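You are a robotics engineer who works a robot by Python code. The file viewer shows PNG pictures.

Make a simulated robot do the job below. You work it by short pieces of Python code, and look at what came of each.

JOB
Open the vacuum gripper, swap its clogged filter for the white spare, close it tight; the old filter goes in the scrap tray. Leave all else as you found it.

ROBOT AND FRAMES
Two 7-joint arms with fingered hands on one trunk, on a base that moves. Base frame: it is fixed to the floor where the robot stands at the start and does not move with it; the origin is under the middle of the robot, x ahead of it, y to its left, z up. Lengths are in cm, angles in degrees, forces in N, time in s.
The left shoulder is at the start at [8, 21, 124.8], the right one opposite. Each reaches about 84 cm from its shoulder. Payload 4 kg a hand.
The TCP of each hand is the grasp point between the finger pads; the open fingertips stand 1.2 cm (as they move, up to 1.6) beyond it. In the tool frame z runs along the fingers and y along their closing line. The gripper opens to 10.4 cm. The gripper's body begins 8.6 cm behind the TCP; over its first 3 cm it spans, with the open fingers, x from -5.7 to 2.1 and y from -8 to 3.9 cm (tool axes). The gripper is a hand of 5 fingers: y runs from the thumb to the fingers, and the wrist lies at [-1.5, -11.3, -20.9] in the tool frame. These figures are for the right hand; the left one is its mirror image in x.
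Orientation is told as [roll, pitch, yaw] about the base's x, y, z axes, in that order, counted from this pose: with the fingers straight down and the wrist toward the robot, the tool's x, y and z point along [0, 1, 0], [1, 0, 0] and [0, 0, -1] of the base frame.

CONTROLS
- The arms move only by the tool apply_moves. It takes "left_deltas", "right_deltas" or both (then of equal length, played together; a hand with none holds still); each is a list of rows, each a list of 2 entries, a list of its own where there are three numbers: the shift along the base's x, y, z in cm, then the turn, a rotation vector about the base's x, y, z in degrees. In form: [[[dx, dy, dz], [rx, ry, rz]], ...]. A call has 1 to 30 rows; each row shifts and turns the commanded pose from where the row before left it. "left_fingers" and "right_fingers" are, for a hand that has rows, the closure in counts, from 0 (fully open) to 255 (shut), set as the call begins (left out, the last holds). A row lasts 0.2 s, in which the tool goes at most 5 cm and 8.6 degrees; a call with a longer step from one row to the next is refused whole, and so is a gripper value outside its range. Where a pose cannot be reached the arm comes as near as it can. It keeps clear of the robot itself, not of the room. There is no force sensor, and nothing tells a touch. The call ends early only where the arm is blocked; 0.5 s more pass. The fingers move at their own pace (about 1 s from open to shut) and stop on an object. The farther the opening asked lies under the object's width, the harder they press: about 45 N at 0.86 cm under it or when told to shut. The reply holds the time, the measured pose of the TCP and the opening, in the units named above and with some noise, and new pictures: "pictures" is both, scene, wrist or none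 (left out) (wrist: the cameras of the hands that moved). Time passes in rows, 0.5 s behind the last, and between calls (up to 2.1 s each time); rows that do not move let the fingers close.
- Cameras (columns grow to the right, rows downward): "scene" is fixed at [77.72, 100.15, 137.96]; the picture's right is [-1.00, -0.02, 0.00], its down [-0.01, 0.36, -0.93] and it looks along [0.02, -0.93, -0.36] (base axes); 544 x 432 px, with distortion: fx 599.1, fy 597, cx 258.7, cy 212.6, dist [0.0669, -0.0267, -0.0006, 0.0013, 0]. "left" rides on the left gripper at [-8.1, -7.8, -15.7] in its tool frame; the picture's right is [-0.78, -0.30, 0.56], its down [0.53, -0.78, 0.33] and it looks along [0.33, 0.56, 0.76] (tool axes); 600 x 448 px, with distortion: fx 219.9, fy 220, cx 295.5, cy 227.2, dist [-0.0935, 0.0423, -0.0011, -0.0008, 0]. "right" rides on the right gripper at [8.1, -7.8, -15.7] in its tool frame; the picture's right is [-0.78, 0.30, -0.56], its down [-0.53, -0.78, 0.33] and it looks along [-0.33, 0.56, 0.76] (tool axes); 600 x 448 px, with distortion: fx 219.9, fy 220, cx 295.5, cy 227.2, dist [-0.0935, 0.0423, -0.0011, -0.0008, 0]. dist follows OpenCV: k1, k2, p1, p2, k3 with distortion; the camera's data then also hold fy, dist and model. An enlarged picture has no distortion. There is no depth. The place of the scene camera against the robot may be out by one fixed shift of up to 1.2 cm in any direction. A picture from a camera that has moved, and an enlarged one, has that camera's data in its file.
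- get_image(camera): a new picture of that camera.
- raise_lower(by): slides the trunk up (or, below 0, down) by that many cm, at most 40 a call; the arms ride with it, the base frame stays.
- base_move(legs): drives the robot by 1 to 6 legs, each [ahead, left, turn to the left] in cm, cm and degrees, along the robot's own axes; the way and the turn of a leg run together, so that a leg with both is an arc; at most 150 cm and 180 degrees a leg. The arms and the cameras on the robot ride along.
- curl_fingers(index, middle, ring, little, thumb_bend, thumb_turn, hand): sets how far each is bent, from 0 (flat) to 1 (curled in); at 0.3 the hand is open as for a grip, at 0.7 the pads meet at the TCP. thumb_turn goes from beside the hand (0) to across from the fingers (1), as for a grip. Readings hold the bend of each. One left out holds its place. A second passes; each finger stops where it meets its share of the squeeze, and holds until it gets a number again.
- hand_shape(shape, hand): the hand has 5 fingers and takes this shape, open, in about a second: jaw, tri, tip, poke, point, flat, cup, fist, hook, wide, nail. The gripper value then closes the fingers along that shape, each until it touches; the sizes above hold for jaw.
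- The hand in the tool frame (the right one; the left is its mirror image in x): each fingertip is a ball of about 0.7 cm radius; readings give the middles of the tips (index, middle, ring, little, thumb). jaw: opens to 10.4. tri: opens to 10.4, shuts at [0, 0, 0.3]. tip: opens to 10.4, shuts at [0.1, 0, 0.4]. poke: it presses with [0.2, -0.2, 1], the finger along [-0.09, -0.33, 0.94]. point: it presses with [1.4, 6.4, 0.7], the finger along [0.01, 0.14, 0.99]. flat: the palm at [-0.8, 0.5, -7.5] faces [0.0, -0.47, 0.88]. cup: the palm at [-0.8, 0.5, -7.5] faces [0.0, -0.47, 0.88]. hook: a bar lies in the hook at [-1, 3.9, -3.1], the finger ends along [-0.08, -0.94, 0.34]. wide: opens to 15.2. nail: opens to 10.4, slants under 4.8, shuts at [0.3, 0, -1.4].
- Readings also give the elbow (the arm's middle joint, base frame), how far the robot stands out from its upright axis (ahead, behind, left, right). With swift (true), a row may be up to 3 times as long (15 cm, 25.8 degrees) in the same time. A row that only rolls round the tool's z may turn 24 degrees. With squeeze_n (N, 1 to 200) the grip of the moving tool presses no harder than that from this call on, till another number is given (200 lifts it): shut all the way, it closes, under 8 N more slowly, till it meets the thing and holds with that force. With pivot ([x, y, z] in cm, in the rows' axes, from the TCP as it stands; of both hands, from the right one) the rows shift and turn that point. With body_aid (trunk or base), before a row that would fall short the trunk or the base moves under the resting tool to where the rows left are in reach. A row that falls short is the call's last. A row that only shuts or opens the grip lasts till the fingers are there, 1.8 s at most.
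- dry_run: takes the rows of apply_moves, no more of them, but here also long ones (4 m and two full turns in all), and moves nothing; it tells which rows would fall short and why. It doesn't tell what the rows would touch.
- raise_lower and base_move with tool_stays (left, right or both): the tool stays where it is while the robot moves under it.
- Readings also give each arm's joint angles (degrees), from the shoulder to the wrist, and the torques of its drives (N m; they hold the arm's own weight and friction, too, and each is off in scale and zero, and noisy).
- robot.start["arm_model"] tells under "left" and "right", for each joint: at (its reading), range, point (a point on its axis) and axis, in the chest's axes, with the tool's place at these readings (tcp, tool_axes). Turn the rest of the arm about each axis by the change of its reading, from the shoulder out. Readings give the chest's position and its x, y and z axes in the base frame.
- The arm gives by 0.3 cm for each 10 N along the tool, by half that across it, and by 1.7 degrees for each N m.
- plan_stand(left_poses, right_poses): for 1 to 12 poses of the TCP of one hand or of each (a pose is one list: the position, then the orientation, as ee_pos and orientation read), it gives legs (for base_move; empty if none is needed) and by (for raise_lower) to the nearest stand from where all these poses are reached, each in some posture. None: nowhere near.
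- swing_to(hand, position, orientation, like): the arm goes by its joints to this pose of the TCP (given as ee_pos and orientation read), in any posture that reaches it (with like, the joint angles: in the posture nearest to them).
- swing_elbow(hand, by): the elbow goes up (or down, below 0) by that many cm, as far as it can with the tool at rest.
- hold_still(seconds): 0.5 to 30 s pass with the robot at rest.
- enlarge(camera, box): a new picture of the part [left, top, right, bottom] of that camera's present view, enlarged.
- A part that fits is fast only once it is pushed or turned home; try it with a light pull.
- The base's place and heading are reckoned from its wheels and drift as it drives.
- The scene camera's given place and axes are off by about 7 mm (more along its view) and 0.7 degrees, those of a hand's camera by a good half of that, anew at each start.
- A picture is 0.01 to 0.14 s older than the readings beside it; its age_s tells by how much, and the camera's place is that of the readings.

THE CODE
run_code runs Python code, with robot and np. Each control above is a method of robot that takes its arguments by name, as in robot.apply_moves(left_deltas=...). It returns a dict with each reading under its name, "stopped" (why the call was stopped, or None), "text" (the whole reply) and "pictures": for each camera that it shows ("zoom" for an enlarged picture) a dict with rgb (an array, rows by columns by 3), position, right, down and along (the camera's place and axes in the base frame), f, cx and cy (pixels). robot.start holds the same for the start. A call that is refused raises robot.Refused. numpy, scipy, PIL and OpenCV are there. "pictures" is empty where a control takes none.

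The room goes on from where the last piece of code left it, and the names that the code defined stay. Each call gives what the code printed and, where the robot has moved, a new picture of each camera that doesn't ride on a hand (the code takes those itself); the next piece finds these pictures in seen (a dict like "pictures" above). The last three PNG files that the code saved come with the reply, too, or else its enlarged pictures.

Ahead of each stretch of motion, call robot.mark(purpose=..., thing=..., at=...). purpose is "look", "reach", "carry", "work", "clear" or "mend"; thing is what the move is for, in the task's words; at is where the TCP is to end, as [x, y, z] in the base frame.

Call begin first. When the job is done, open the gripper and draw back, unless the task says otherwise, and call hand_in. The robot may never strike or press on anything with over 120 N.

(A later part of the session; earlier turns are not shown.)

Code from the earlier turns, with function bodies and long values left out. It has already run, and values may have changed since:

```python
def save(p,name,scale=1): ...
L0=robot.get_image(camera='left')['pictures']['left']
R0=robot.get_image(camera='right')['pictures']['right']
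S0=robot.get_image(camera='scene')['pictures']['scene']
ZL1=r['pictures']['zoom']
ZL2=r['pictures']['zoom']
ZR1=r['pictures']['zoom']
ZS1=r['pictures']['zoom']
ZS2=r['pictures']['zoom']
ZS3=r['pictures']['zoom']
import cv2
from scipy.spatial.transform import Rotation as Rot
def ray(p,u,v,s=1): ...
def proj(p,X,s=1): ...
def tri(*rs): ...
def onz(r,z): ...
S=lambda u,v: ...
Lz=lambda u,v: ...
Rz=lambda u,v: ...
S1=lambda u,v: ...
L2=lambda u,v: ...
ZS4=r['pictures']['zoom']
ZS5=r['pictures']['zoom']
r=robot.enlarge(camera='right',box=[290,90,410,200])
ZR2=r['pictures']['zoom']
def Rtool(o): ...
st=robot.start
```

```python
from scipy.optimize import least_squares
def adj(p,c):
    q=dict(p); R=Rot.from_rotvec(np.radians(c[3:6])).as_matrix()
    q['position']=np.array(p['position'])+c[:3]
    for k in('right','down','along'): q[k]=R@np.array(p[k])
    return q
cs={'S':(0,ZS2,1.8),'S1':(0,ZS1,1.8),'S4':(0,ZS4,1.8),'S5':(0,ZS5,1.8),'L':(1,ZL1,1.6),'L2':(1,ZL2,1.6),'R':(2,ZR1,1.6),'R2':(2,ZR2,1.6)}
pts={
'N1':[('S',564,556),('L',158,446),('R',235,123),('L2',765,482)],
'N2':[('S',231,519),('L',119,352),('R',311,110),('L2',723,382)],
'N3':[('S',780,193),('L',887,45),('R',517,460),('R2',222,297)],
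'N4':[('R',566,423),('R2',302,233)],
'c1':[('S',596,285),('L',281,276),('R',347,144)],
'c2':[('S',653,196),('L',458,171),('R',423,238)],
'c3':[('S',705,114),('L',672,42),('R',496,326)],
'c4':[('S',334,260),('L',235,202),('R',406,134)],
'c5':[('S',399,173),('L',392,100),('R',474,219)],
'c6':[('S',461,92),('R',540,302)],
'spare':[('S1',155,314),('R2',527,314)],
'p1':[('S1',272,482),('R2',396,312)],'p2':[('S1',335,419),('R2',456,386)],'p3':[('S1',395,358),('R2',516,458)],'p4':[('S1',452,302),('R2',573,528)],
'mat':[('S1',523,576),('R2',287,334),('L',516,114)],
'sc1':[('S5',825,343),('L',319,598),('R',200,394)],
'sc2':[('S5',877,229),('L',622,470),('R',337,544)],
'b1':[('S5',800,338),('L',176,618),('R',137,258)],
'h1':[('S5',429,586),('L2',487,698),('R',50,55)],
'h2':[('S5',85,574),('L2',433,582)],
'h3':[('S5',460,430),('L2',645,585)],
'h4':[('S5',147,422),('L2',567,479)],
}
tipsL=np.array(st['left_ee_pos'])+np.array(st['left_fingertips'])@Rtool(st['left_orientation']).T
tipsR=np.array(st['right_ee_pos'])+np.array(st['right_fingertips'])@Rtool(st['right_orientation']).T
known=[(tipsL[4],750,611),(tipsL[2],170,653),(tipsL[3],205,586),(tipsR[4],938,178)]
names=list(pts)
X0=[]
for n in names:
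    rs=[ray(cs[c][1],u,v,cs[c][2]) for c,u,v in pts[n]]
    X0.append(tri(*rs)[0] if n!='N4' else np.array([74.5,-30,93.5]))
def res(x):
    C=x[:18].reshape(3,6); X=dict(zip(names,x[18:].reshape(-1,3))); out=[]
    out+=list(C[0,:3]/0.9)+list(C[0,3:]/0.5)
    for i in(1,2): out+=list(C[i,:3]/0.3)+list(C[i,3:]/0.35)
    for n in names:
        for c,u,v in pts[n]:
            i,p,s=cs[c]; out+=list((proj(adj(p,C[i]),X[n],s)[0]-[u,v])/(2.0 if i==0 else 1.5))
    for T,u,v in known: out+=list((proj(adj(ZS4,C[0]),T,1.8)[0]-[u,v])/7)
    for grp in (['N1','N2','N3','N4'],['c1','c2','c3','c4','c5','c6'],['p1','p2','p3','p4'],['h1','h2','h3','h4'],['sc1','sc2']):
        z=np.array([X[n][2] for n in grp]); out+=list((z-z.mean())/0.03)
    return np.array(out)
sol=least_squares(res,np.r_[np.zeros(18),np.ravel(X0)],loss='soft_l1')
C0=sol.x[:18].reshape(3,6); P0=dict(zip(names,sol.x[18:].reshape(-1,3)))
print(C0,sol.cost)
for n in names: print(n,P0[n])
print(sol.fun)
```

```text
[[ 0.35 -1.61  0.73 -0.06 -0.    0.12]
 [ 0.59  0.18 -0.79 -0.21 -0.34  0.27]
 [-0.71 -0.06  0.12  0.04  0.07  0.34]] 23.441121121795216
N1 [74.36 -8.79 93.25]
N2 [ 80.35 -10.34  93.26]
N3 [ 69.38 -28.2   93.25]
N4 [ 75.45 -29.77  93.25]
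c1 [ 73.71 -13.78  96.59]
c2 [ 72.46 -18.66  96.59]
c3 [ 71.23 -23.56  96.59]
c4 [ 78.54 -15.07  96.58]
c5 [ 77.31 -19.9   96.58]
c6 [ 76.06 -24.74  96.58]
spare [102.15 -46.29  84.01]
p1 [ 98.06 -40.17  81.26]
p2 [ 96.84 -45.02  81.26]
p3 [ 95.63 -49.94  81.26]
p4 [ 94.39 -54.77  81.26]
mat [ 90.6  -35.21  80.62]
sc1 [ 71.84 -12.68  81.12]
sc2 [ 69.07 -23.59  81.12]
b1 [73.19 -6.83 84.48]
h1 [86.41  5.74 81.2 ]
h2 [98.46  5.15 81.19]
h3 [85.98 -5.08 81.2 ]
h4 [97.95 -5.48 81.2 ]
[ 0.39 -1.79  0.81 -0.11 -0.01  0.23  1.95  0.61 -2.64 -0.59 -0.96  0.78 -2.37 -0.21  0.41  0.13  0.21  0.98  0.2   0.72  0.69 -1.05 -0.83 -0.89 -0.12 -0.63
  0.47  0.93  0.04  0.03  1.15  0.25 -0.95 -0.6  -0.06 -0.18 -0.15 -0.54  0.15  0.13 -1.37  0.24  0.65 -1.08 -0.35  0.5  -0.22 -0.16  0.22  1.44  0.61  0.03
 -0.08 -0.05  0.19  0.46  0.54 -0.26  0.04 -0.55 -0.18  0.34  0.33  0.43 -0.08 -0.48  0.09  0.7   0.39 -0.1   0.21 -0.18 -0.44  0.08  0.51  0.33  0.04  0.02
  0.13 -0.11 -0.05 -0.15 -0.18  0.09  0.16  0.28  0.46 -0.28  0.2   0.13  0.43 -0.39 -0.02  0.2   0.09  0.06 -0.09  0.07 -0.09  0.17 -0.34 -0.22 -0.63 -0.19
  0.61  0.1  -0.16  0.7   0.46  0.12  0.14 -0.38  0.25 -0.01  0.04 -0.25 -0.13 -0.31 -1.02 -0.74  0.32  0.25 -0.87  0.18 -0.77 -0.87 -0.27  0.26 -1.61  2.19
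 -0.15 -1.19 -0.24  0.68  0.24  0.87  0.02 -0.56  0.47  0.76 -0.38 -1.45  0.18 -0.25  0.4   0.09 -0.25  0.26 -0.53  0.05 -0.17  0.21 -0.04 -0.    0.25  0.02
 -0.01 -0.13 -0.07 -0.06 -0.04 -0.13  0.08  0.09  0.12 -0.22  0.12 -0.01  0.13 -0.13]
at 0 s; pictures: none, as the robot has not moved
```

```python
S0a=adj(S0,C0[0]); L0a=adj(L0,C0[1]); R0a=adj(R0,C0[2])
th=np.radians(-14.4); eu=np.array([np.cos(th),np.sin(th),0]); ev=np.array([-np.sin(th),np.cos(th),0])
G0=np.mean([P0[n] for n in('N1','N2','N3','N4')],0); print('centre',G0)
def uvz(X): X=np.array(X); return np.array([(X-G0)@eu,(X-G0)@ev,X[2]])
for n,(u,v) in {'edge near':(637,808),'edge far':(742,428),'card fl':(197,709),'card fr':(386,512),'card back':(3,692),'back r':(322,388)}.items():
    X=onz(ray(S0a,u,v,2),80); print(n,X,uvz(X))
for n,(u,v) in {'edge L':(444,420),'edge R':(958,264)}.items():
    X=onz(ray(L0a,u,v,1.6),80); print(n,X,uvz(X))
for n,(u,v) in {'leg L':(607,455),'legL2':(575,463),'leg R':(928,385)}.items():
    X=onz(ray(L0a,u,v,1.6),0); print(n,X,uvz(X))
for n,(u,v) in {'leg L':(192,303),'leg R':(375,472),'leg R2':(537,612)}.items():
    X=onz(ray(R0a,u,v,1.6),0); print(n,X,uvz(X))
ZS2a=adj(ZS2,C0[0]); ZS1a=adj(ZS1,C0[0]); ZR2a=adj(ZR2,C0[2])
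X=onz(ray(ZS2a,104,440,1.8),80); print('tray bottom corner',X,uvz(X))
X=tri(ray(ZS2a,103,312,1.8),ray(ZR2a,473,536,1.6)); print('tray top corner',X,uvz(X[0]))
for uv in[(228,158),(590,186)]:
    Y=onz(ray(ZS2a,*uv,1.8),X[0][2]); print('tray',Y,uvz(Y))
for uv in[(495,214),(465,243),(547,281),(597,345),(572,380)]:
    Y=onz(ray(ZR2a,*uv,1.6),81.26); print('peg',Y,uvz(Y))
for n in names: print(n,uvz(P0[n]))
print('robot',uvz([0,0,0]))
```

```text
centre [ 74.88 -19.28  93.25]
edge near [70.77 24.7  80.  ] [-14.92  41.57  80.  ]
edge far [ 50.75 -54.88  80.  ] [-14.52 -40.49  80.  ]
card fl [106.95  12.63  80.  ] [23.12 38.88 80.  ]
card fr [ 95.92 -26.81  80.  ] [22.25 -2.07 80.  ]
card back [124.23  10.22  80.  ] [40.46 40.85 80.  ]
back r [110.89 -70.37  80.  ] [ 47.58 -40.54  80.  ]
edge L [71.03 24.66 80.  ] [-14.66  41.59  80.  ]
edge R [ 57.84 -24.77  80.  ] [-15.14  -9.56  80.  ]
leg L [74.38 19.2   0.  ] [-10.06  37.14   0.  ]
legL2 [76.75 29.97  0.  ] [-10.44  48.17   0.  ]
leg R [ 56.91 -52.79   0.  ] [ -9.08 -36.93   0.  ]
leg L [75.47 20.04  0.  ] [-9.21 38.22  0.  ]
leg R [ 57.02 -53.95   0.  ] [ -8.68 -38.02   0.  ]
leg R2 [  36.31 -136.13    0.  ] [  -8.3  -122.78    0.  ]
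tray bottom corner [ 84.21 -47.1   80.  ] [ 15.95 -24.63  80.  ]
tray top corner (array([ 84.2 , -46.91,  83.38]), array([0., 0.])) [ 15.9  -24.45  83.38]
tray [ 81.45 -58.04  83.38] [ 16.   -35.92  83.38]
tray [ 72.27 -56.11  83.38] [  6.62 -36.33  83.38]
peg [113.99 -44.2   81.26] [ 44.08 -14.41  81.26]
peg [108.73 -42.83  81.26] [ 38.64 -14.4   81.26]
peg [112.71 -49.1   81.26] [ 44.06 -19.49  81.26]
peg [111.49 -53.92  81.26] [ 44.07 -24.45  81.26]
peg [106.13 -52.58  81.26] [ 38.54 -24.48  81.26]
N1 [-3.12 10.03 93.25]
N2 [ 3.07 10.02 93.26]
N3 [ -3.11 -10.02  93.25]
N4 [  3.16 -10.03  93.25]
c1 [-2.5   5.03 96.59]
c2 [-2.5  -0.01 96.59]
c3 [-2.47 -5.05 96.59]
c4 [ 2.5   4.98 96.58]
c5 [ 2.5  -0.   96.58]
c6 [ 2.49 -5.   96.58]
spare [ 33.13 -19.39  84.01]
p1 [ 27.65 -14.48  81.26]
p2 [ 27.67 -19.48  81.26]
p3 [ 27.72 -24.55  81.26]
p4 [ 27.72 -29.53  81.26]
mat [ 19.19 -11.52  80.62]
sc1 [-4.59  5.63 81.12]
sc2 [-4.56 -5.62 81.12]
b1 [-4.74 11.63 84.48]
h1 [ 4.94 27.1  81.2 ]
h2 [16.76 29.52 81.19]
h3 [ 7.22 16.51 81.2 ]
h4 [18.91 19.1  81.2 ]
robot [-77.33   0.05   0.  ]
at 0 s; pictures: none, as the robot has not moved
```

```python
AM=st['arm_model']
def rv(a,deg):
    a=np.asarray(a,float);a=a/np.linalg.norm(a);t=np.radians(deg);K=np.array([[0,-a[2],a[1]],[a[2],0,-a[0]],[-a[1],a[0],0]])
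    return np.eye(3)+np.sin(t)*K+(1-np.cos(t))*K@K
def fk(h,q,full=False):
    m=AM[h];R=np.eye(3);t=np.zeros(3);P=[];A=[]
    for i in range(7):
        p=np.array(m['point'][i]);a=np.array(m['axis'][i])
        P.append(R@p+t);A.append(R@a)
        Ri=rv(a,q[i]-m['at'][i]); t=R@(p-Ri@p)+t; R=R@Ri
    X=R@np.array(m['tcp'])+t; T=R@np.array(m['tool_axes']).T
    return (X,T,np.array(P),np.array(A)) if full else (X,T)
def ik(h,X,T,q0,it=60):
    q=np.array(q0,float);rg=np.array(AM[h]['range']);lo=rg[:,0]+2;hi=rg[:,1]-2
    for k in range(it):
        x,t,P,A=fk(h,q,True)
        e=np.r_[X-x,20*Rot.from_matrix(T@t.T).as_rotvec()]
        if np.linalg.norm(e)<0.02: break
        J=np.vstack([np.cross(A,x-P).T,20*A.T])
        w=np.ones(7)
        for _ in range(3):
            Jw=J*w; dq=np.degrees(w*(Jw.T@np.linalg.solve(Jw@Jw.T+0.5*np.eye(6),e)))
            bad=((q>=hi-1e-6)&(dq>0))|((q<=lo+1e-6)&(dq<0))
            if not (bad&(w>0)).any(): break
            w[bad]=0
        dq*=min(1,15/np.abs(dq).max()) if np.abs(dq).max()>0 else 1
        q=np.clip(q+dq,lo,hi)
    return q,np.linalg.norm(e)
for h in('left','right'):
    x,t,P,A=fk(h,AM[h]['at'],True); print(h,np.linalg.norm(P[3]-P[1]),np.linalg.norm(P[5]-P[3]))
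def yawrange(h,X):
    q,e=ik(h,X,Rtool([0,0,0]),AM[h]['at'],200)
    if e>0.1: return None
    out=[]
    for s in(-1,1):
        qq=q.copy();y=0
        while abs(y)<200:
            q2,e=ik(h,X,Rtool([0,0,y+s*10]),qq)
            if e>0.1: break
            y+=s*10;qq=q2
        out.append(y)
    return out
for D in(40,45,50):
  for Z in(115,125,135,145):
    s=f'D{D} Z{Z} '
    for n,(u,v,z) in {'N1':(-3.1,10,93.1),'N2':(3.1,10,93.1),'N3':(-3.1,-10,93.1),'N4':(3.1,-10,93.1),'spare':(33.1,-19.4,83.5)}.items():
        s+=f" {n}:{yawrange('right',np.array([D+u,v,z-Z]))}"
    print(s)
```

```text
left 30.06358095769697 30.061671610208236
right 30.067977983229934 30.073993748752425
D40 Z115  N1:[-140, 200] N2:[-120, 190] N3:[-200, 140] N4:[-180, 200] spare:[-50, 40]
D40 Z125  N1:[-140, 200] N2:[-130, 200] N3:[-200, 200] N4:[-190, 200] spare:[-40, 20]
D40 Z135  N1:[-130, 200] N2:[-100, 170] N3:[-190, 200] N4:[-180, 200] spare:None
D40 Z145  N1:[-90, 170] N2:[-70, 130] N3:[-120, 200] N4:[-160, 200] spare:None
D45 Z115  N1:[-130, 200] N2:[-100, 160] N3:[-190, 200] N4:[-170, 200] spare:None
D45 Z125  N1:[-130, 200] N2:[-100, 160] N3:[-190, 200] N4:[-170, 200] spare:None
D45 Z135  N1:[-110, 180] N2:[-80, 140] N3:[-180, 200] N4:[-160, 200] spare:None
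D45 Z145  N1:[-70, 140] N2:[-50, 110] N3:[-170, 200] N4:[-130, 140] spare:None
D50 Z115  N1:[-100, 170] N2:[-80, 130] N3:[-180, 200] N4:[-150, 170] spare:None
D50 Z125  N1:[-100, 160] N2:[-70, 130] N3:[-180, 200] N4:[-160, 190] spare:None
D50 Z135  N1:[-80, 140] N2:[-60, 110] N3:[-170, 200] N4:[-130, 140] spare:None
D50 Z145  N1:[-50, 120] N2:[-30, 90] N3:[-140, 160] N4:[-100, 110] spare:None
at 0 s; pictures: none, as the robot has not moved
```

```python
tgt=G0-42*eu
robot.mark(purpose='reach',thing='vacuum gripper',at=[87.4,-14.9,104.2])
r=robot.base_move(legs=[[35.4,-4.4,-14.5]])
print(r['text'])
L1=robot.get_image(camera='left')['pictures']['left']; save(L1,'a.png',1.6)
R1=robot.get_image(camera='right')['pictures']['right']; save(R1,'b.png',1.6)
r1=r
```

```text
t: 3.2
left_ee_pos: [89.5, -14.74, 104.31]
left_orientation: [0.1, 0.1, -14.3]
left_grip_width: 10.36
left_shape: jaw
left_bend: [0.3, 0.3, 0.3, 0.3, 0.3, 0.97]
left_fingertips: [[-0.6, 5.83, 0.31], [1.07, 5.88, 0.42], [2.83, 5.92, 0.02], [4.26, 5.73, -1.86], [-0.07, -5.85, 0.13]]
left_joint angles: [-13.4, 42.9, -6.3, 95.9, -7.5, -103.3, 15.3]
left_joint torques: [-0.21, 12.3, 0.08, 6.38, -0.26, 0.63, -0.12]
left_elbow: [64.26, 0.71, 101.7]
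right_ee_pos: [64.87, -47.43, 102.12]
right_orientation: [0.1, 0.1, -14.4]
right_grip_width: 10.37
right_shape: jaw
right_bend: [0.3, 0.3, 0.3, 0.3, 0.3, 0.97]
right_fingertips: [[0.64, 5.82, 0.28], [-1.15, 5.97, 0.43], [-2.91, 5.91, -0.03], [-4.33, 5.65, -1.89], [-0.06, -5.92, 0.27]]
right_joint angles: [27.7, 21.4, 0.0, 128.9, 18.0, -115.4, -14.8]
right_joint torques: [0.7, 5.85, 0.24, 3.13, 0.27, 0.85, -0.05]
right_elbow: [43.63, -37.15, 96.11]
trunk travel left (down, up): [-62.3, 21.7]
robot x, y, heading: [33.69, -8.69, -14.3]
stands out: [62.6, 27.0, 28.7, 36.1]
chest position: [34.6, -8.97, 124.76]
chest axes: [[0.9687, -0.2481, -0.0023], [0.2481, 0.9687, 0.0006], [0.0021, -0.0011, 1.0]]
at 3 s; pictures: scene, a.png, b.png
```

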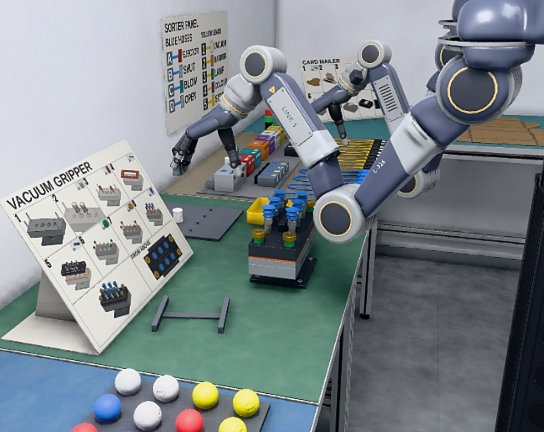

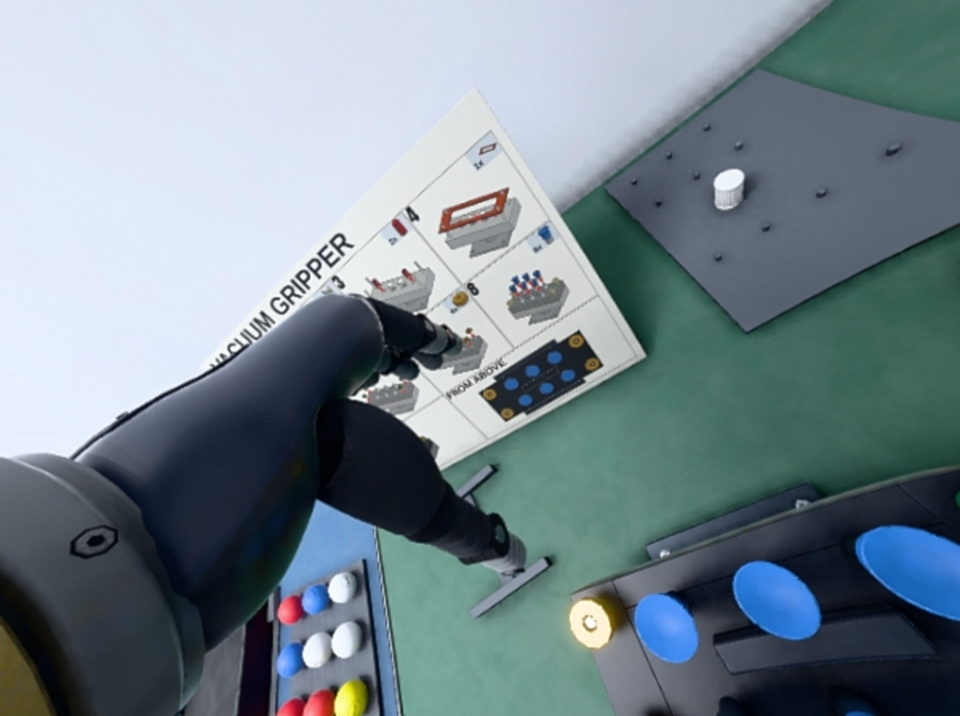

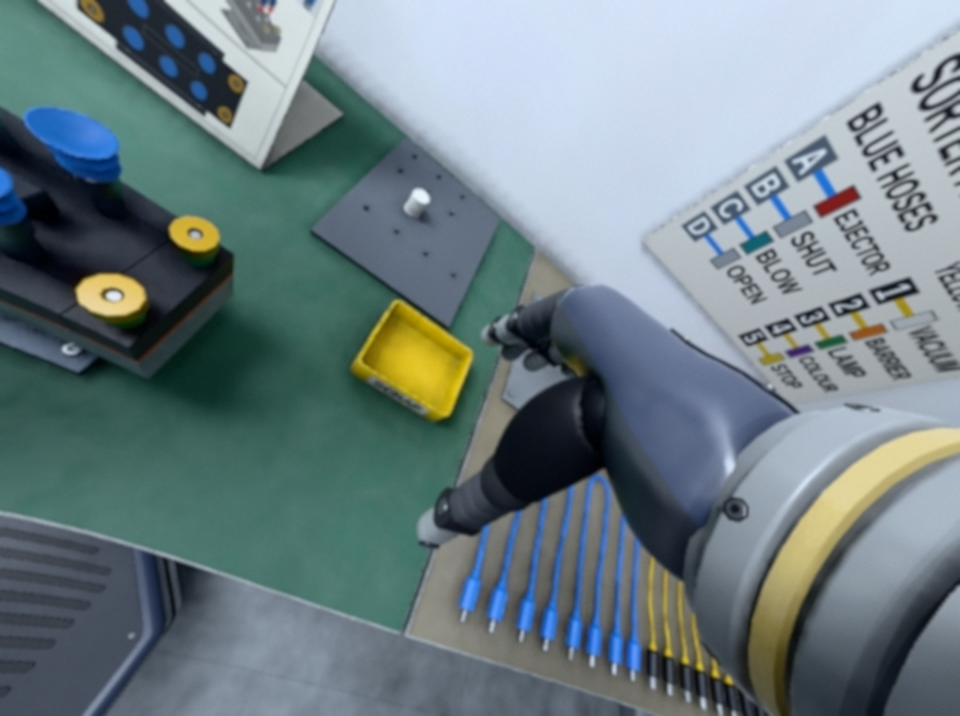

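```python
robot.mark(purpose='reach',thing='left front nut',at=[74.4,-8.8,93.1])
r=robot.hand_shape(shape='tip',hand='left'); print(r['text']); r2=r
z=robot.enlarge(camera='scene',box=[160,85,280,181])['pictures']['zoom']; save(z,'a.png',1.8); ZS6=z
z=robot.enlarge(camera='right',box=[205,175,315,275])['pictures']['zoom']; save(z,'b.png',1.4); ZR3=z
z=robot.get_image(camera='left')['pictures']['left']; save(z,'c.png',1.6)
```

```text
t: 4.1
left_ee_pos: [89.49, -14.75, 104.29]
left_orientation: [0.1, 0.1, -14.3]
left_grip_width: 10.33
left_shape: tip
left_bend: [0.31, 0.92, 0.93, 0.93, 0.3, 0.97]
left_fingertips: [[-0.17, 5.83, 0.26], [0.92, -0.28, -4.54], [2.54, -0.64, -5.31], [3.75, -0.89, -5.68], [-0.07, -5.85, 0.13]]
left_joint angles: [-13.4, 42.9, -6.3, 95.9, -7.6, -103.2, 15.3]
left_joint torques: [-0.03, 13.05, 0.17, 5.86, -0.22, 0.67, -0.13]
left_elbow: [64.26, 0.71, 101.7]
right_ee_pos: [64.87, -47.44, 102.11]
right_orientation: [0.1, 0.1, -14.4]
right_grip_width: 10.37
right_shape: jaw
right_bend: [0.3, 0.3, 0.3, 0.3, 0.3, 0.97]
right_fingertips: [[0.64, 5.82, 0.28], [-1.15, 5.97, 0.43], [-2.91, 5.91, -0.03], [-4.33, 5.65, -1.89], [-0.06, -5.92, 0.27]]
right_joint angles: [27.7, 21.3, 0.0, 128.8, 18.0, -115.3, -14.8]
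right_joint torques: [0.3, 6.29, 0.27, 2.8, 0.21, 0.96, -0.02]
right_elbow: [43.39, -36.96, 96.14]
trunk travel left (down, up): [-62.3, 21.7]
robot x, y, heading: [33.69, -8.69, -14.3]
stands out: [61.7, 27.0, 28.7, 36.1]
chest position: [34.59, -8.97, 124.76]
chest axes: [[0.9687, -0.2481, -0.0023], [0.2481, 0.9687, 0.0006], [0.0021, -0.0012, 1.0]]
at 4 s; pictures: scene, a.png, b.png, c.png
```

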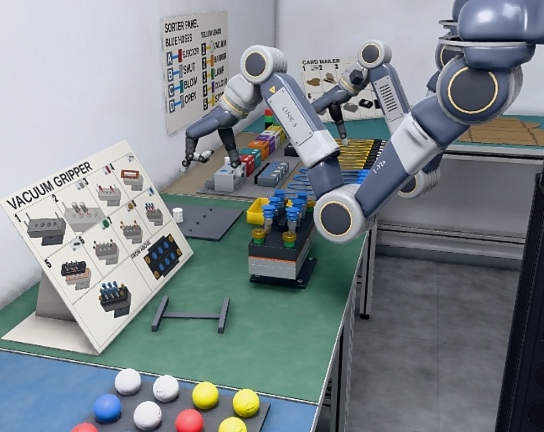

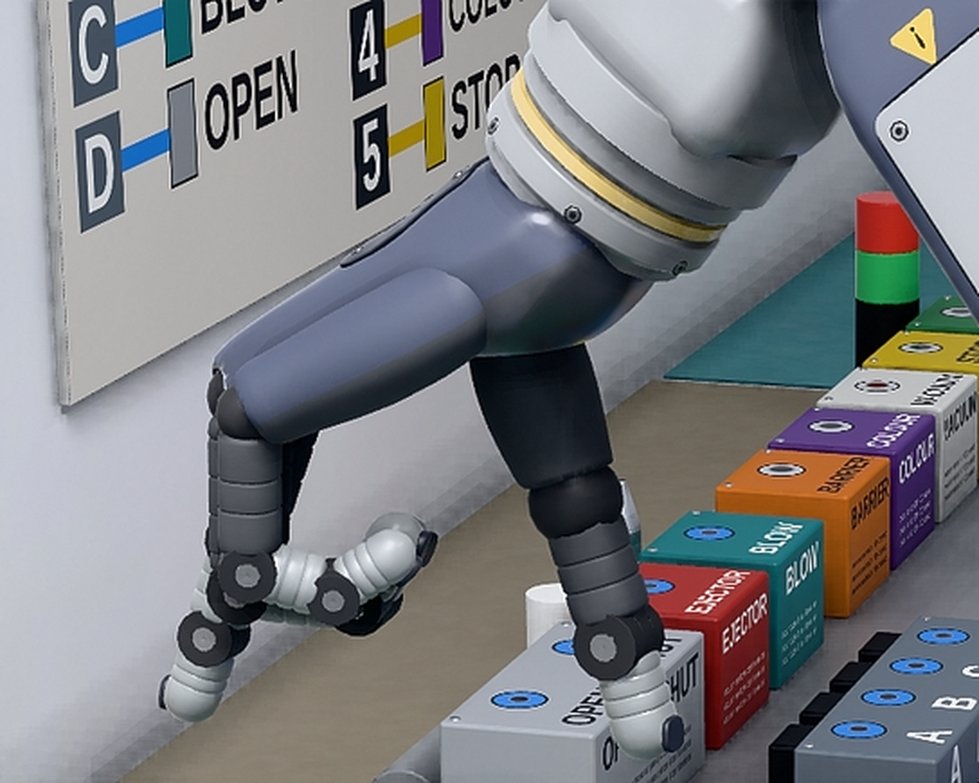

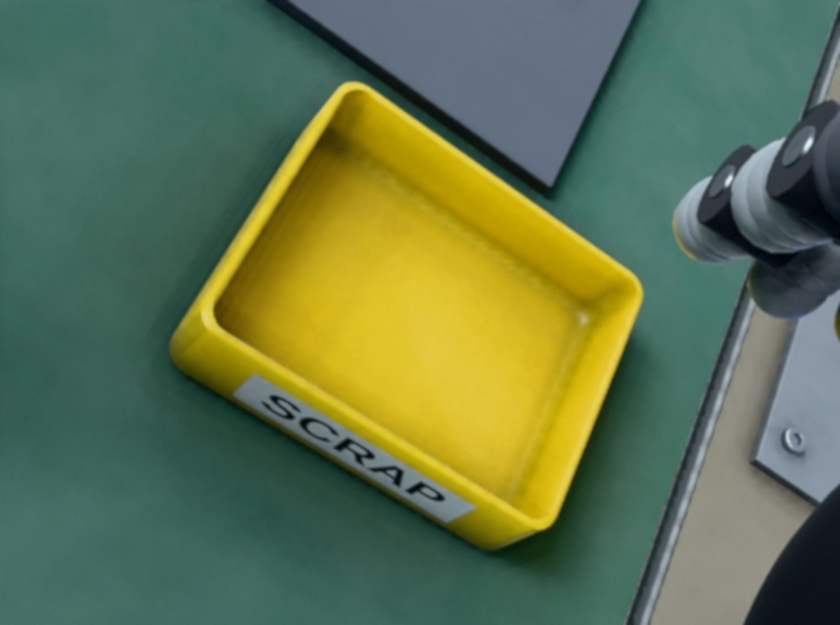

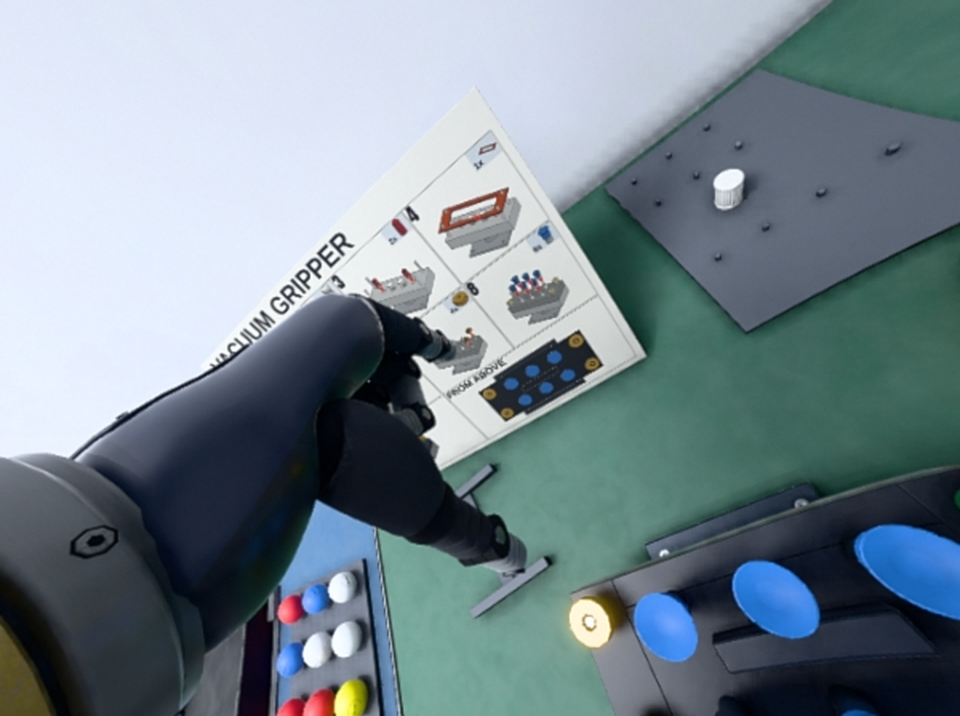

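```python
z=robot.enlarge(camera='left',box=[250,290,470,448])['pictures']['zoom']; save(z,'a.png',1.6); ZL3=z
z=robot.enlarge(camera='left',box=[370,30,600,215])['pictures']['zoom']; save(z,'b.png',1.6); ZL4=z
z=robot.enlarge(camera='right',box=[0,55,320,250])['pictures']['zoom']; save(z,'c.png',1.6); ZR4=z
```

```text
at 4 s; pictures: a.png, b.png, c.png
```

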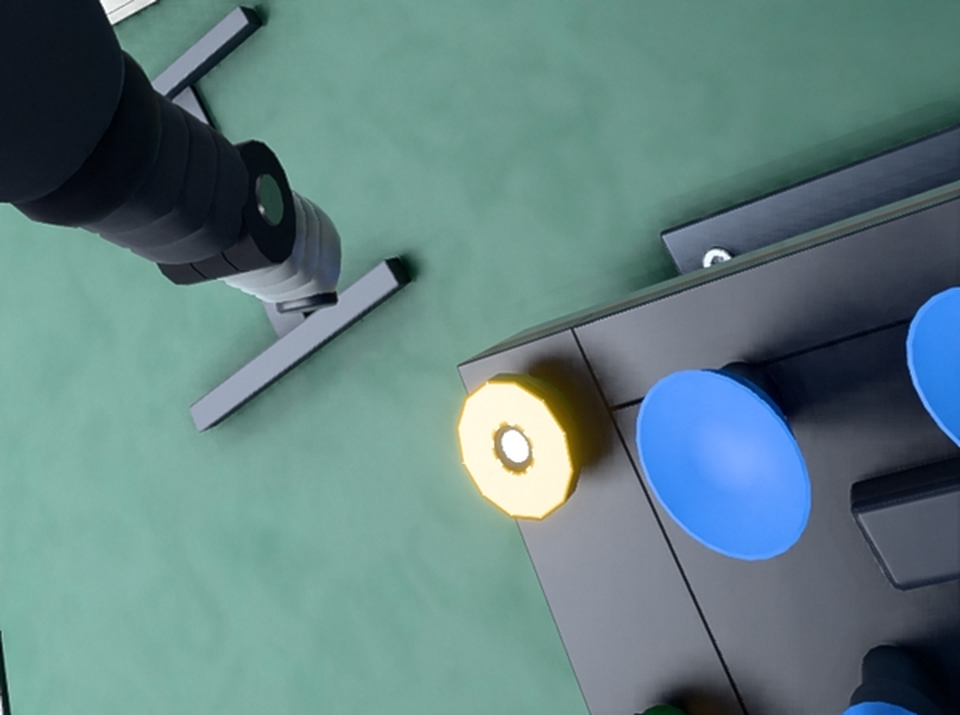

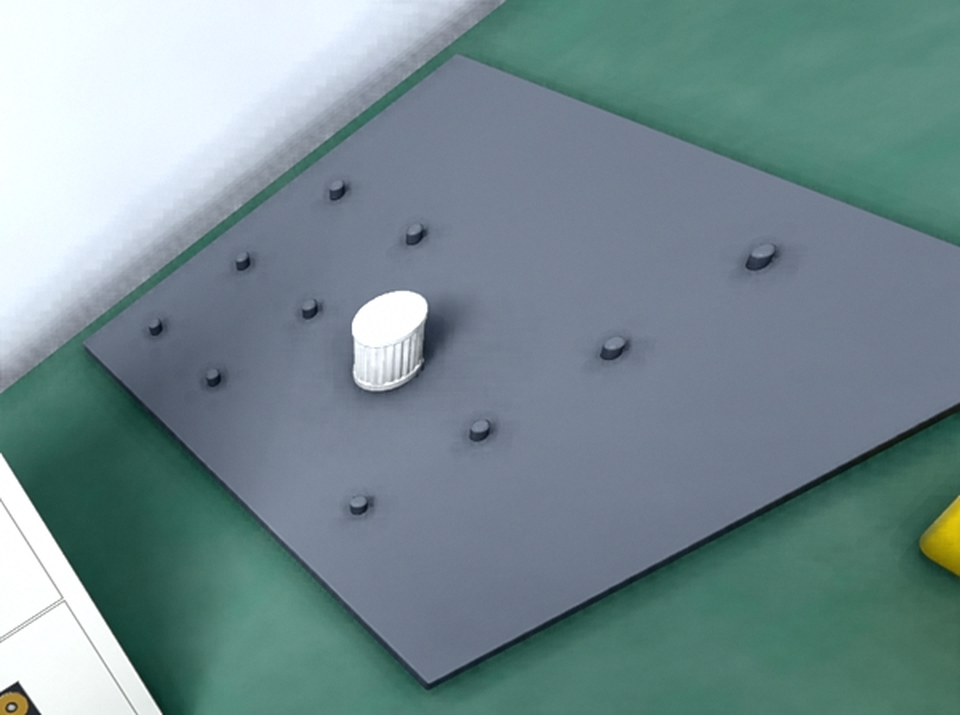

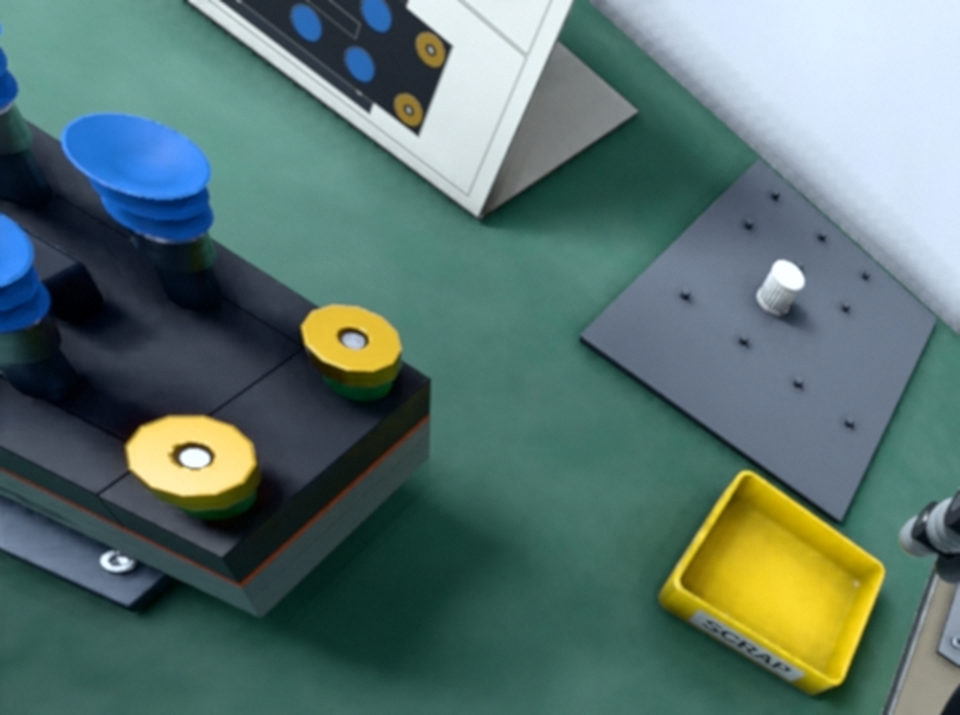

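```python
def adjc(p,c):
    q=dict(p); B=np.array([p['right'],p['down'],p['along']]).T
    u_,_,vt=np.linalg.svd(B);B=u_@vt
    q['position']=np.array(p['position'])+B@c[:3]
    B2=B@Rot.from_rotvec(np.radians(c[3:6])).as_matrix()
    q['right'],q['down'],q['along']=B2.T
    return q
def tips(r,h):
    return np.array(r[h+'_ee_pos'])+np.array(r[h+'_fingertips'])@Rtool(r[h+'_orientation']).T
# cam id, picture, scale, frameA?
cs={'S':(0,ZS2,1.8,0),'S1':(0,ZS1,1.8,0),'S5':(0,ZS5,1.8,0),'L':(1,ZL1,1.6,1),'L2':(1,ZL2,1.6,1),'R':(2,ZR1,1.6,1),'R2':(2,ZR2,1.6,1),
    'L3':(1,ZL3,1.6,0),'L4':(1,ZL4,1.6,0),'R4':(2,ZR4,1.6,0)}
pts['N2'].append(('L3',513,447)); pts['c4'].append(('L3',722,462))
pts['h1'].append(('L3',191,410)); pts['h3'].append(('L3',400,283)); 
pts['h1']=[o for o in pts['h1'] if o[0]!='L3']; pts['h3']=[o for o in pts['h3'] if o[0]!='L3']
pts['N3'].append(('R4',193,455)); pts['N4'].append(('R4',353,338)); pts['c6'].append(('R4',138,157))
pts['spare']+= [('L4',390,318),('R4',788,275)]
for n,a,b in[('p1',(359,501),(687,294)),('p2',(481,426),(745,340)),('p3',(615,344),(799,382)),('p4',(764,251),(851,422))]: pts[n]+=[('L4',*a),('R4',*b)]
pts['mat']+=[('L4',427,684),('R4',581,338)]
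pts['sc2'].append(('R4',117,560))
pts['k2']=[('S',119,664),('L3',458,366),('L',91,394)]
pts['k4']=[('R4',431,377),('R2',305,298)]
pts['k3']=[('R4',225,556),('R2',188,405),('S',869,283)]
pts['k1']=[('S',637,721),('L',141,531),('R',170,148)]
known=[(tipsL[4],0,ZS4,1.8,1,750,611,7),(tipsL[2],0,ZS4,1.8,1,170,653,7),(tipsL[3],0,ZS4,1.8,1,205,586,7),(tipsR[4],0,ZS4,1.8,1,938,178,7),
       (tips(r2,'left')[4],0,ZS6,1.8,0,645,728,4),(tips(r2,'left')[0],0,ZS6,1.8,0,193,695,4),(tips(r2,'left')[3],0,ZS6,1.8,0,398,541,5)]
Pinit=dict(P0); Pinit.update(k1=G0-4.7*eu+11.6*ev-[0,0,2.4],k2=G0+4.7*eu+11.6*ev-[0,0,2.4],k3=G0-4.7*eu-11.6*ev-[0,0,2.4],k4=G0+4.7*eu-11.6*ev-[0,0,2.4])
groups=[['N1','N2','N3','N4'],['c1','c2','c3','c4','c5','c6'],['p1','p2','p3','p4'],['h1','h2','h3','h4'],['sc1','sc2'],['k1','k2','k3','k4']]
def BA(verbose=True):
    names=list(pts)
    def toA(X,d): return rv([0,0,1],d[2])@(X-G0)+G0+[d[0],d[1],0]
    def toB(X,d): return rv([0,0,1],-d[2])@(X-G0-[d[0],d[1],0])+G0
    def res(x):
        C=x[:18].reshape(3,6); d=x[18:21]; X=dict(zip(names,x[21:].reshape(-1,3))); out=[]
        out+=list(C[0,:3]/1.1)+list(C[0,3:]/0.6)
        for i in(1,2): out+=list(C[i,:3]/0.3)+list(C[i,3:]/0.35)
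        out+=list(d/np.array([0.8,0.8,0.6]))
        cam={c:adjc(v[1],C[v[0]]) for c,v in cs.items()}
        for n in names:
            for c,u,v in pts[n]:
                i,p,s,A=cs[c]; out+=list((proj(cam[c],toA(X[n],d) if A else X[n],s)[0]-[u,v])/(2.0 if i==0 else 1.5))
        for T,i,p,s,A,u,v,sg in known: out+=list((proj(adjc(p,C[i]),toB(T,d) if A else T,s)[0]-[u,v])/sg)
        for grp in groups:
            z=np.array([X[n][2] for n in grp]); out+=list((z-z.mean())/0.03)
        return np.array(out)
    sol=least_squares(res,np.r_[np.zeros(21),np.ravel([Pinit[n] for n in names])],loss='soft_l1')
    C=sol.x[:18].reshape(3,6); P=dict(zip(names,sol.x[21:].reshape(-1,3)))
    cov=np.linalg.inv(sol.jac.T@sol.jac); sd=np.sqrt(np.diag(cov))
    if verbose:
        print(C,sol.x[18:21],sol.cost)
        for k,n in enumerate(names): print(n,P[n],sd[21+3*k:24+3*k])
        print(sol.fun)
    return C,P
C1,P1=BA()
```

```text
[[ 0.07 -1.59  0.88 -0.06 -0.13 -0.07]
 [ 0.21 -0.21  0.88  0.08 -0.16 -0.59]
 [-0.1   0.37 -0.54  0.02 -0.18 -0.03]] [ 0.39 -0.12 -0.01] 46.97848188971527
N1 [73.99 -8.73 93.37] [0.13 0.21 0.13]
N2 [ 80.01 -10.27  93.38] [0.11 0.21 0.13]
N3 [ 69.02 -28.11  93.38] [0.16 0.2  0.14]
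N4 [ 75.05 -29.69  93.37] [0.15 0.2  0.14]
c1 [ 73.34 -13.72  96.73] [0.13 0.2  0.12]
c2 [ 72.1  -18.59  96.72] [0.14 0.2  0.12]
c3 [ 70.87 -23.47  96.72] [0.15 0.2  0.12]
c4 [ 78.15 -15.01  96.71] [0.11 0.2  0.12]
c5 [ 76.95 -19.82  96.71] [0.12 0.2  0.12]
c6 [ 75.7  -24.66  96.71] [0.13 0.2  0.12]
spare [101.87 -46.34  84.  ] [0.18 0.29 0.2 ]
p1 [ 97.8  -40.19  81.24] [0.16 0.26 0.21]
p2 [ 96.56 -45.06  81.23] [0.16 0.28 0.21]
p3 [ 95.31 -49.92  81.24] [0.17 0.3  0.21]
p4 [ 94.07 -54.82  81.24] [0.18 0.32 0.21]
mat [ 90.3  -35.13  80.66] [0.13 0.23 0.21]
sc1 [ 71.46 -12.6   81.29] [0.15 0.21 0.2 ]
sc2 [ 68.67 -23.48  81.29] [0.16 0.2  0.2 ]
b1 [72.8  -6.77 84.65] [0.16 0.22 0.2 ]
h1 [86.05  5.81 81.27] [0.14 0.28 0.2 ]
h2 [98.13  5.26 81.26] [0.15 0.3  0.2 ]
h3 [85.64 -5.01 81.27] [0.12 0.24 0.2 ]
h4 [97.64 -5.39 81.27] [0.15 0.27 0.2 ]
k2 [82.02 -9.18 90.99] [0.1  0.21 0.14]
k4 [ 76.33 -31.61  90.98] [0.15 0.21 0.15]
k3 [ 67.02 -29.28  90.98] [0.17 0.21 0.15]
k1 [72.72 -6.85 91.  ] [0.14 0.22 0.14]
[ 0.06 -1.44  0.8  -0.09 -0.21 -0.12  0.7  -0.7   2.92  0.23 -0.46 -1.68 -0.34  1.22 -1.79  0.06 -0.52 -0.09  0.48 -0.15 -0.01  0.3   0.61  0.39 -1.2  -1.05
 -0.08 -0.45 -0.8  -0.08  1.   -0.31 -0.39  0.87  0.49 -1.33 -1.04  0.3   0.51 -0.11 -0.48 -0.14  0.28  0.64  0.15 -0.56  0.28  0.09  0.06  0.83 -1.   -0.05
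  0.64 -0.24 -0.12 -0.14 -0.2  -0.08  1.26  0.62  0.47 -0.02 -0.12  0.    0.53  0.74  0.03  0.03 -0.67 -0.19  0.6   0.72  0.55  0.87 -0.55  0.26  0.49  0.13
  0.06 -0.39 -0.3   0.28 -0.18 -0.53 -0.02  0.54  0.27  0.14 -0.05  0.37 -0.17 -0.01 -0.11  0.02 -0.02 -0.13  0.02 -0.05 -0.32 -0.42  0.14 -0.37  0.73  0.4
 -0.17  1.26 -0.05 -0.59 -0.68  0.01  0.44  0.54 -0.23  0.44 -0.01 -0.27 -1.01  0.25  0.81 -0.28 -0.2   0.16 -0.52  0.14 -0.67  0.23  0.25  0.15  0.2  -0.04
 -0.18 -0.23 -0.72 -0.72  0.04 -0.94 -0.67  1.07  0.9   1.59 -0.8  -0.46 -1.39 -0.1  -0.12 -0.07  0.29  0.19  0.1   0.54 -0.77 -0.16  0.62  0.16 -0.12  0.31
 -0.21 -0.78 -1.58 -0.13  0.14 -1.11  0.81 -0.61 -0.72 -0.35 -0.   -2.85  3.26 -0.04 -0.83 -0.37  0.34  0.26  0.95  0.01 -0.62  0.48  0.91 -0.35 -1.69  0.03
  0.31  0.16  0.17 -0.46 -1.28 -0.54 -0.28  0.76  0.26  0.01  0.31 -0.59 -0.03 -0.34 -0.87 -0.48  0.38  3.38  0.62 -0.13 -0.29 -0.16  1.21  0.25  1.56 -0.41
  1.82 -0.71  0.89  1.07 -0.69  1.02 -0.77 -1.17 -5.22 -0.08 -0.    0.22 -0.14  0.35  0.09  0.06 -0.08 -0.17 -0.26  0.07 -0.1   0.05 -0.01  0.11 -0.24  0.13
  0.    0.03 -0.03  0.5  -0.08 -0.2  -0.22]
at 4 s; pictures: none, as the robot has not moved
```

```python
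TH=-14.4
G=np.mean([P1[n] for n in('N1','N2','N3','N4')],0); print(G)
def W(u,v,z): return np.array([G[0],G[1],0])+u*eu+v*ev+np.array([0,0,z])
def U(X): X=np.array(X); return np.array([(X-G)@eu,(X-G)@ev,X[2]])
def Ry(psi,roll=0,pitch=0): return rv([0,0,1],psi+TH)@Rtool([roll,pitch,0])
cmd={h:[np.array(r2[h+'_ee_pos']),Rtool(r2[h+'_orientation'])] for h in('left','right')}
last=r2
def plan(h,wps,start=None):
    # wps: (pos, R, step_cm[, step_deg])
    p,R=start if start else cmd[h]; rows=[]
    for w in wps:
        p2=np.array(w[0],float) if w[0] is not None else p; R2=w[1] if w[1] is not None else R
        sc=w[2] if len(w)>2 else 4.0; sd=w[3] if len(w)>3 else 8.3
        dv=np.degrees(Rot.from_matrix(R2@R.T).as_rotvec()); dp=p2-p
        n=max(1,int(np.ceil(max(np.linalg.norm(dp)/sc,np.linalg.norm(dv)/sd)-1e-6)))
        rows+=[[list(map(float,dp/n)),list(map(float,dv/n))]]*n
        p,R=p2,R2
    return rows,[p,R]
def show(r,h):
    R=Rtool(r[h+'_orientation']); e=np.degrees(Rot.from_matrix(R@cmd[h][1].T).as_rotvec())
    print(f"t{r['t']} {h} uvz",U(r[h+'_ee_pos']),'psi %.1f'%(r[h+'_orientation'][2]-TH),'err',np.array(r[h+'_ee_pos'])-cmd[h][0],e,'w',r[h+'_grip_width'],'tips',r[h+'_fingertips'][0],r[h+'_fingertips'][4],'stop',r['stopped'])
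def go(h,wps,f=None,sq=None,quiet=False,**kw):
    global last
    rows,end=plan(h,wps); a={h+'_deltas':rows}
    if f is not None: a[h+'_fingers']=int(f)
    if sq is not None: a['squeeze_n']=sq
    r=robot.apply_moves(**a,**kw); cmd[h]=end; last=r
    if not quiet or r['stopped']: show(r,h)
    if r['stopped']: print(r['text']); raise RuntimeError('stopped')
    return r
def dry(h,wps):
    rows,end=plan(h,wps); r=robot.dry_run(**{h+'_deltas':rows}); print(len(rows),r['text'])
def cnt(w): return int(round(255*(1-w/10.4)))
def Z(cam,X,half,name=None,s=1.6):
    base=robot.get_image(camera=cam)['pictures'][cam]; i={'scene':0,'left':1,'right':2}[cam]
    u,v=proj(adjc(base,C1[i]),X)[0]; hv=half*base['rgb'].shape[0]/base['rgb'].shape[1]
    H_,W_=base['rgb'].shape[:2]
    u=np.clip(u,half,W_-half); v=np.clip(v,hv,H_-hv)
    z=robot.enlarge(camera=cam,box=[int(u-half),int(v-hv),int(u+half),int(v+hv)])['pictures']['zoom']
    if name: save(z,name,s)
    return z
N={n:P1[n].copy() for n in('N1','N2','N3','N4')}
up=np.array([0,0,1.])
dry('left',[(N['N1']+5.5*up,Ry(-50),5,30),(N['N1'],None,5),(None,Ry(65),5,10)])
dry('left',[(N['N2']+5.5*up,Ry(-65),5,30),(N['N2'],None,5),(None,Ry(55),5,10)])
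dry('right',[(N['N3']+5.5*up,Ry(-65),5,30),(N['N3'],None,5),(None,Ry(55),5,10)])
dry('right',[(N['N4']+5.5*up,Ry(-55),5,30),(N['N4'],None,5),(None,Ry(65),5,10)])
```

```text
[ 74.52 -19.2   93.38]
18 every row is in reach
left fingertips at the last pose, as now bent (base frame): [[77.7, -4.3, 93.1], [73.0, -8.4, 97.9], [71.5, -7.7, 98.7], [70.5, -7.1, 99.1], [70.2, -13.3, 93.2]]
17 every row is in reach
left fingertips at the last pose, as now bent (base frame): [[84.4, -6.6, 93.1], [79.2, -9.8, 97.9], [77.8, -8.8, 98.7], [76.9, -8.0, 99.1], [75.5, -14.1, 93.2]]
19 every row is in reach
right fingertips at the last pose, as now bent (base frame): [[73.0, -23.9, 93.2], [74.2, -25.1, 93.1], [75.3, -26.4, 93.5], [76.1, -27.7, 95.4], [64.5, -32.0, 93.3]]
19 every row is in reach
right fingertips at the last pose, as now bent (base frame): [[78.3, -24.8, 93.2], [79.6, -25.9, 93.1], [80.9, -26.9, 93.5], [82.0, -28.0, 95.4], [71.3, -34.3, 93.3]]
at 4 s; pictures: scene
```

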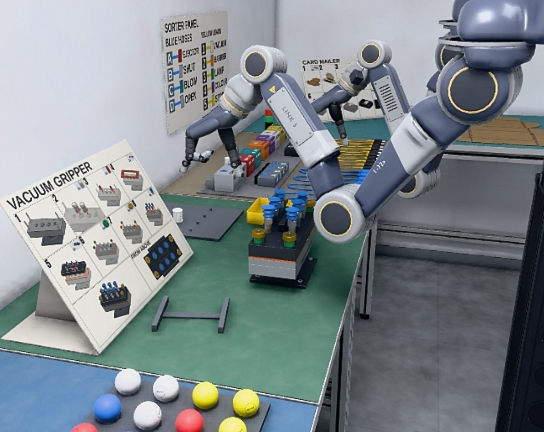

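```python
robot.mark(purpose='reach',thing='left front nut',at=list(N['N1']))
r=go('left',[(W(-1,10,101.5),Ry(-42),3.5),(W(-3.1,10,98.6),Ry(-48),2)],f=cnt(4.0)); r3=r
print(r['left_fingertips'],r['left_elbow'],r['left_joint angles'],r['chest position'])
ZS7=Z('scene',W(-3.1,10,97),55,'a.png',1.8)
ZL5=Z('left',W(-3.1,10,95),70,'b.png')
L3=robot.get_image(camera='left')['pictures']['left']; save(L3,'c.png',1.6)
print(proj(adjc(ZS7,C1[0]),tips(r,'left'),1.8)); print(proj(adjc(ZL5,C1[1]),tips(r,'left'),1.6),proj(adjc(ZL5,C1[1]),[P1[n] for n in('N1','N2','c1')],1.6))
```

```text
t6.2 left uvz [-3.13 10.08 98.63] psi -47.8 err [-0.01  0.08  0.03] [0.22 0.   0.2 ] w 3.85 tips [-0.03, 2.73, 0.4] [0.07, -2.85, 0.31] stop None
[[-0.03, 2.73, 0.4], [0.87, -0.41, -4.73], [2.48, -0.74, -5.54], [3.67, -0.79, -6.18], [0.07, -2.85, 0.31]] [52.91, 7.94, 95.2] [-2.0, 15.1, -2.1, 124.6, 26.6, -108.9, -28.1] [34.48, -8.86, 124.82]
[[437.76 303.95]
 [475.72 127.73]
 [416.43 106.07]
 [367.34  85.25]
 [561.36 382.68]]
[[ 297.88  138.18]
 [  15.36  301.31]
 [-152.93  390.5 ]
 [-285.84  439.37]
 [ 414.6   537.64]] [[530.3  367.18]
 [237.19 269.16]
 [485.15 -17.  ]]
at 6 s; pictures: scene, a.png, b.png, c.png
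```

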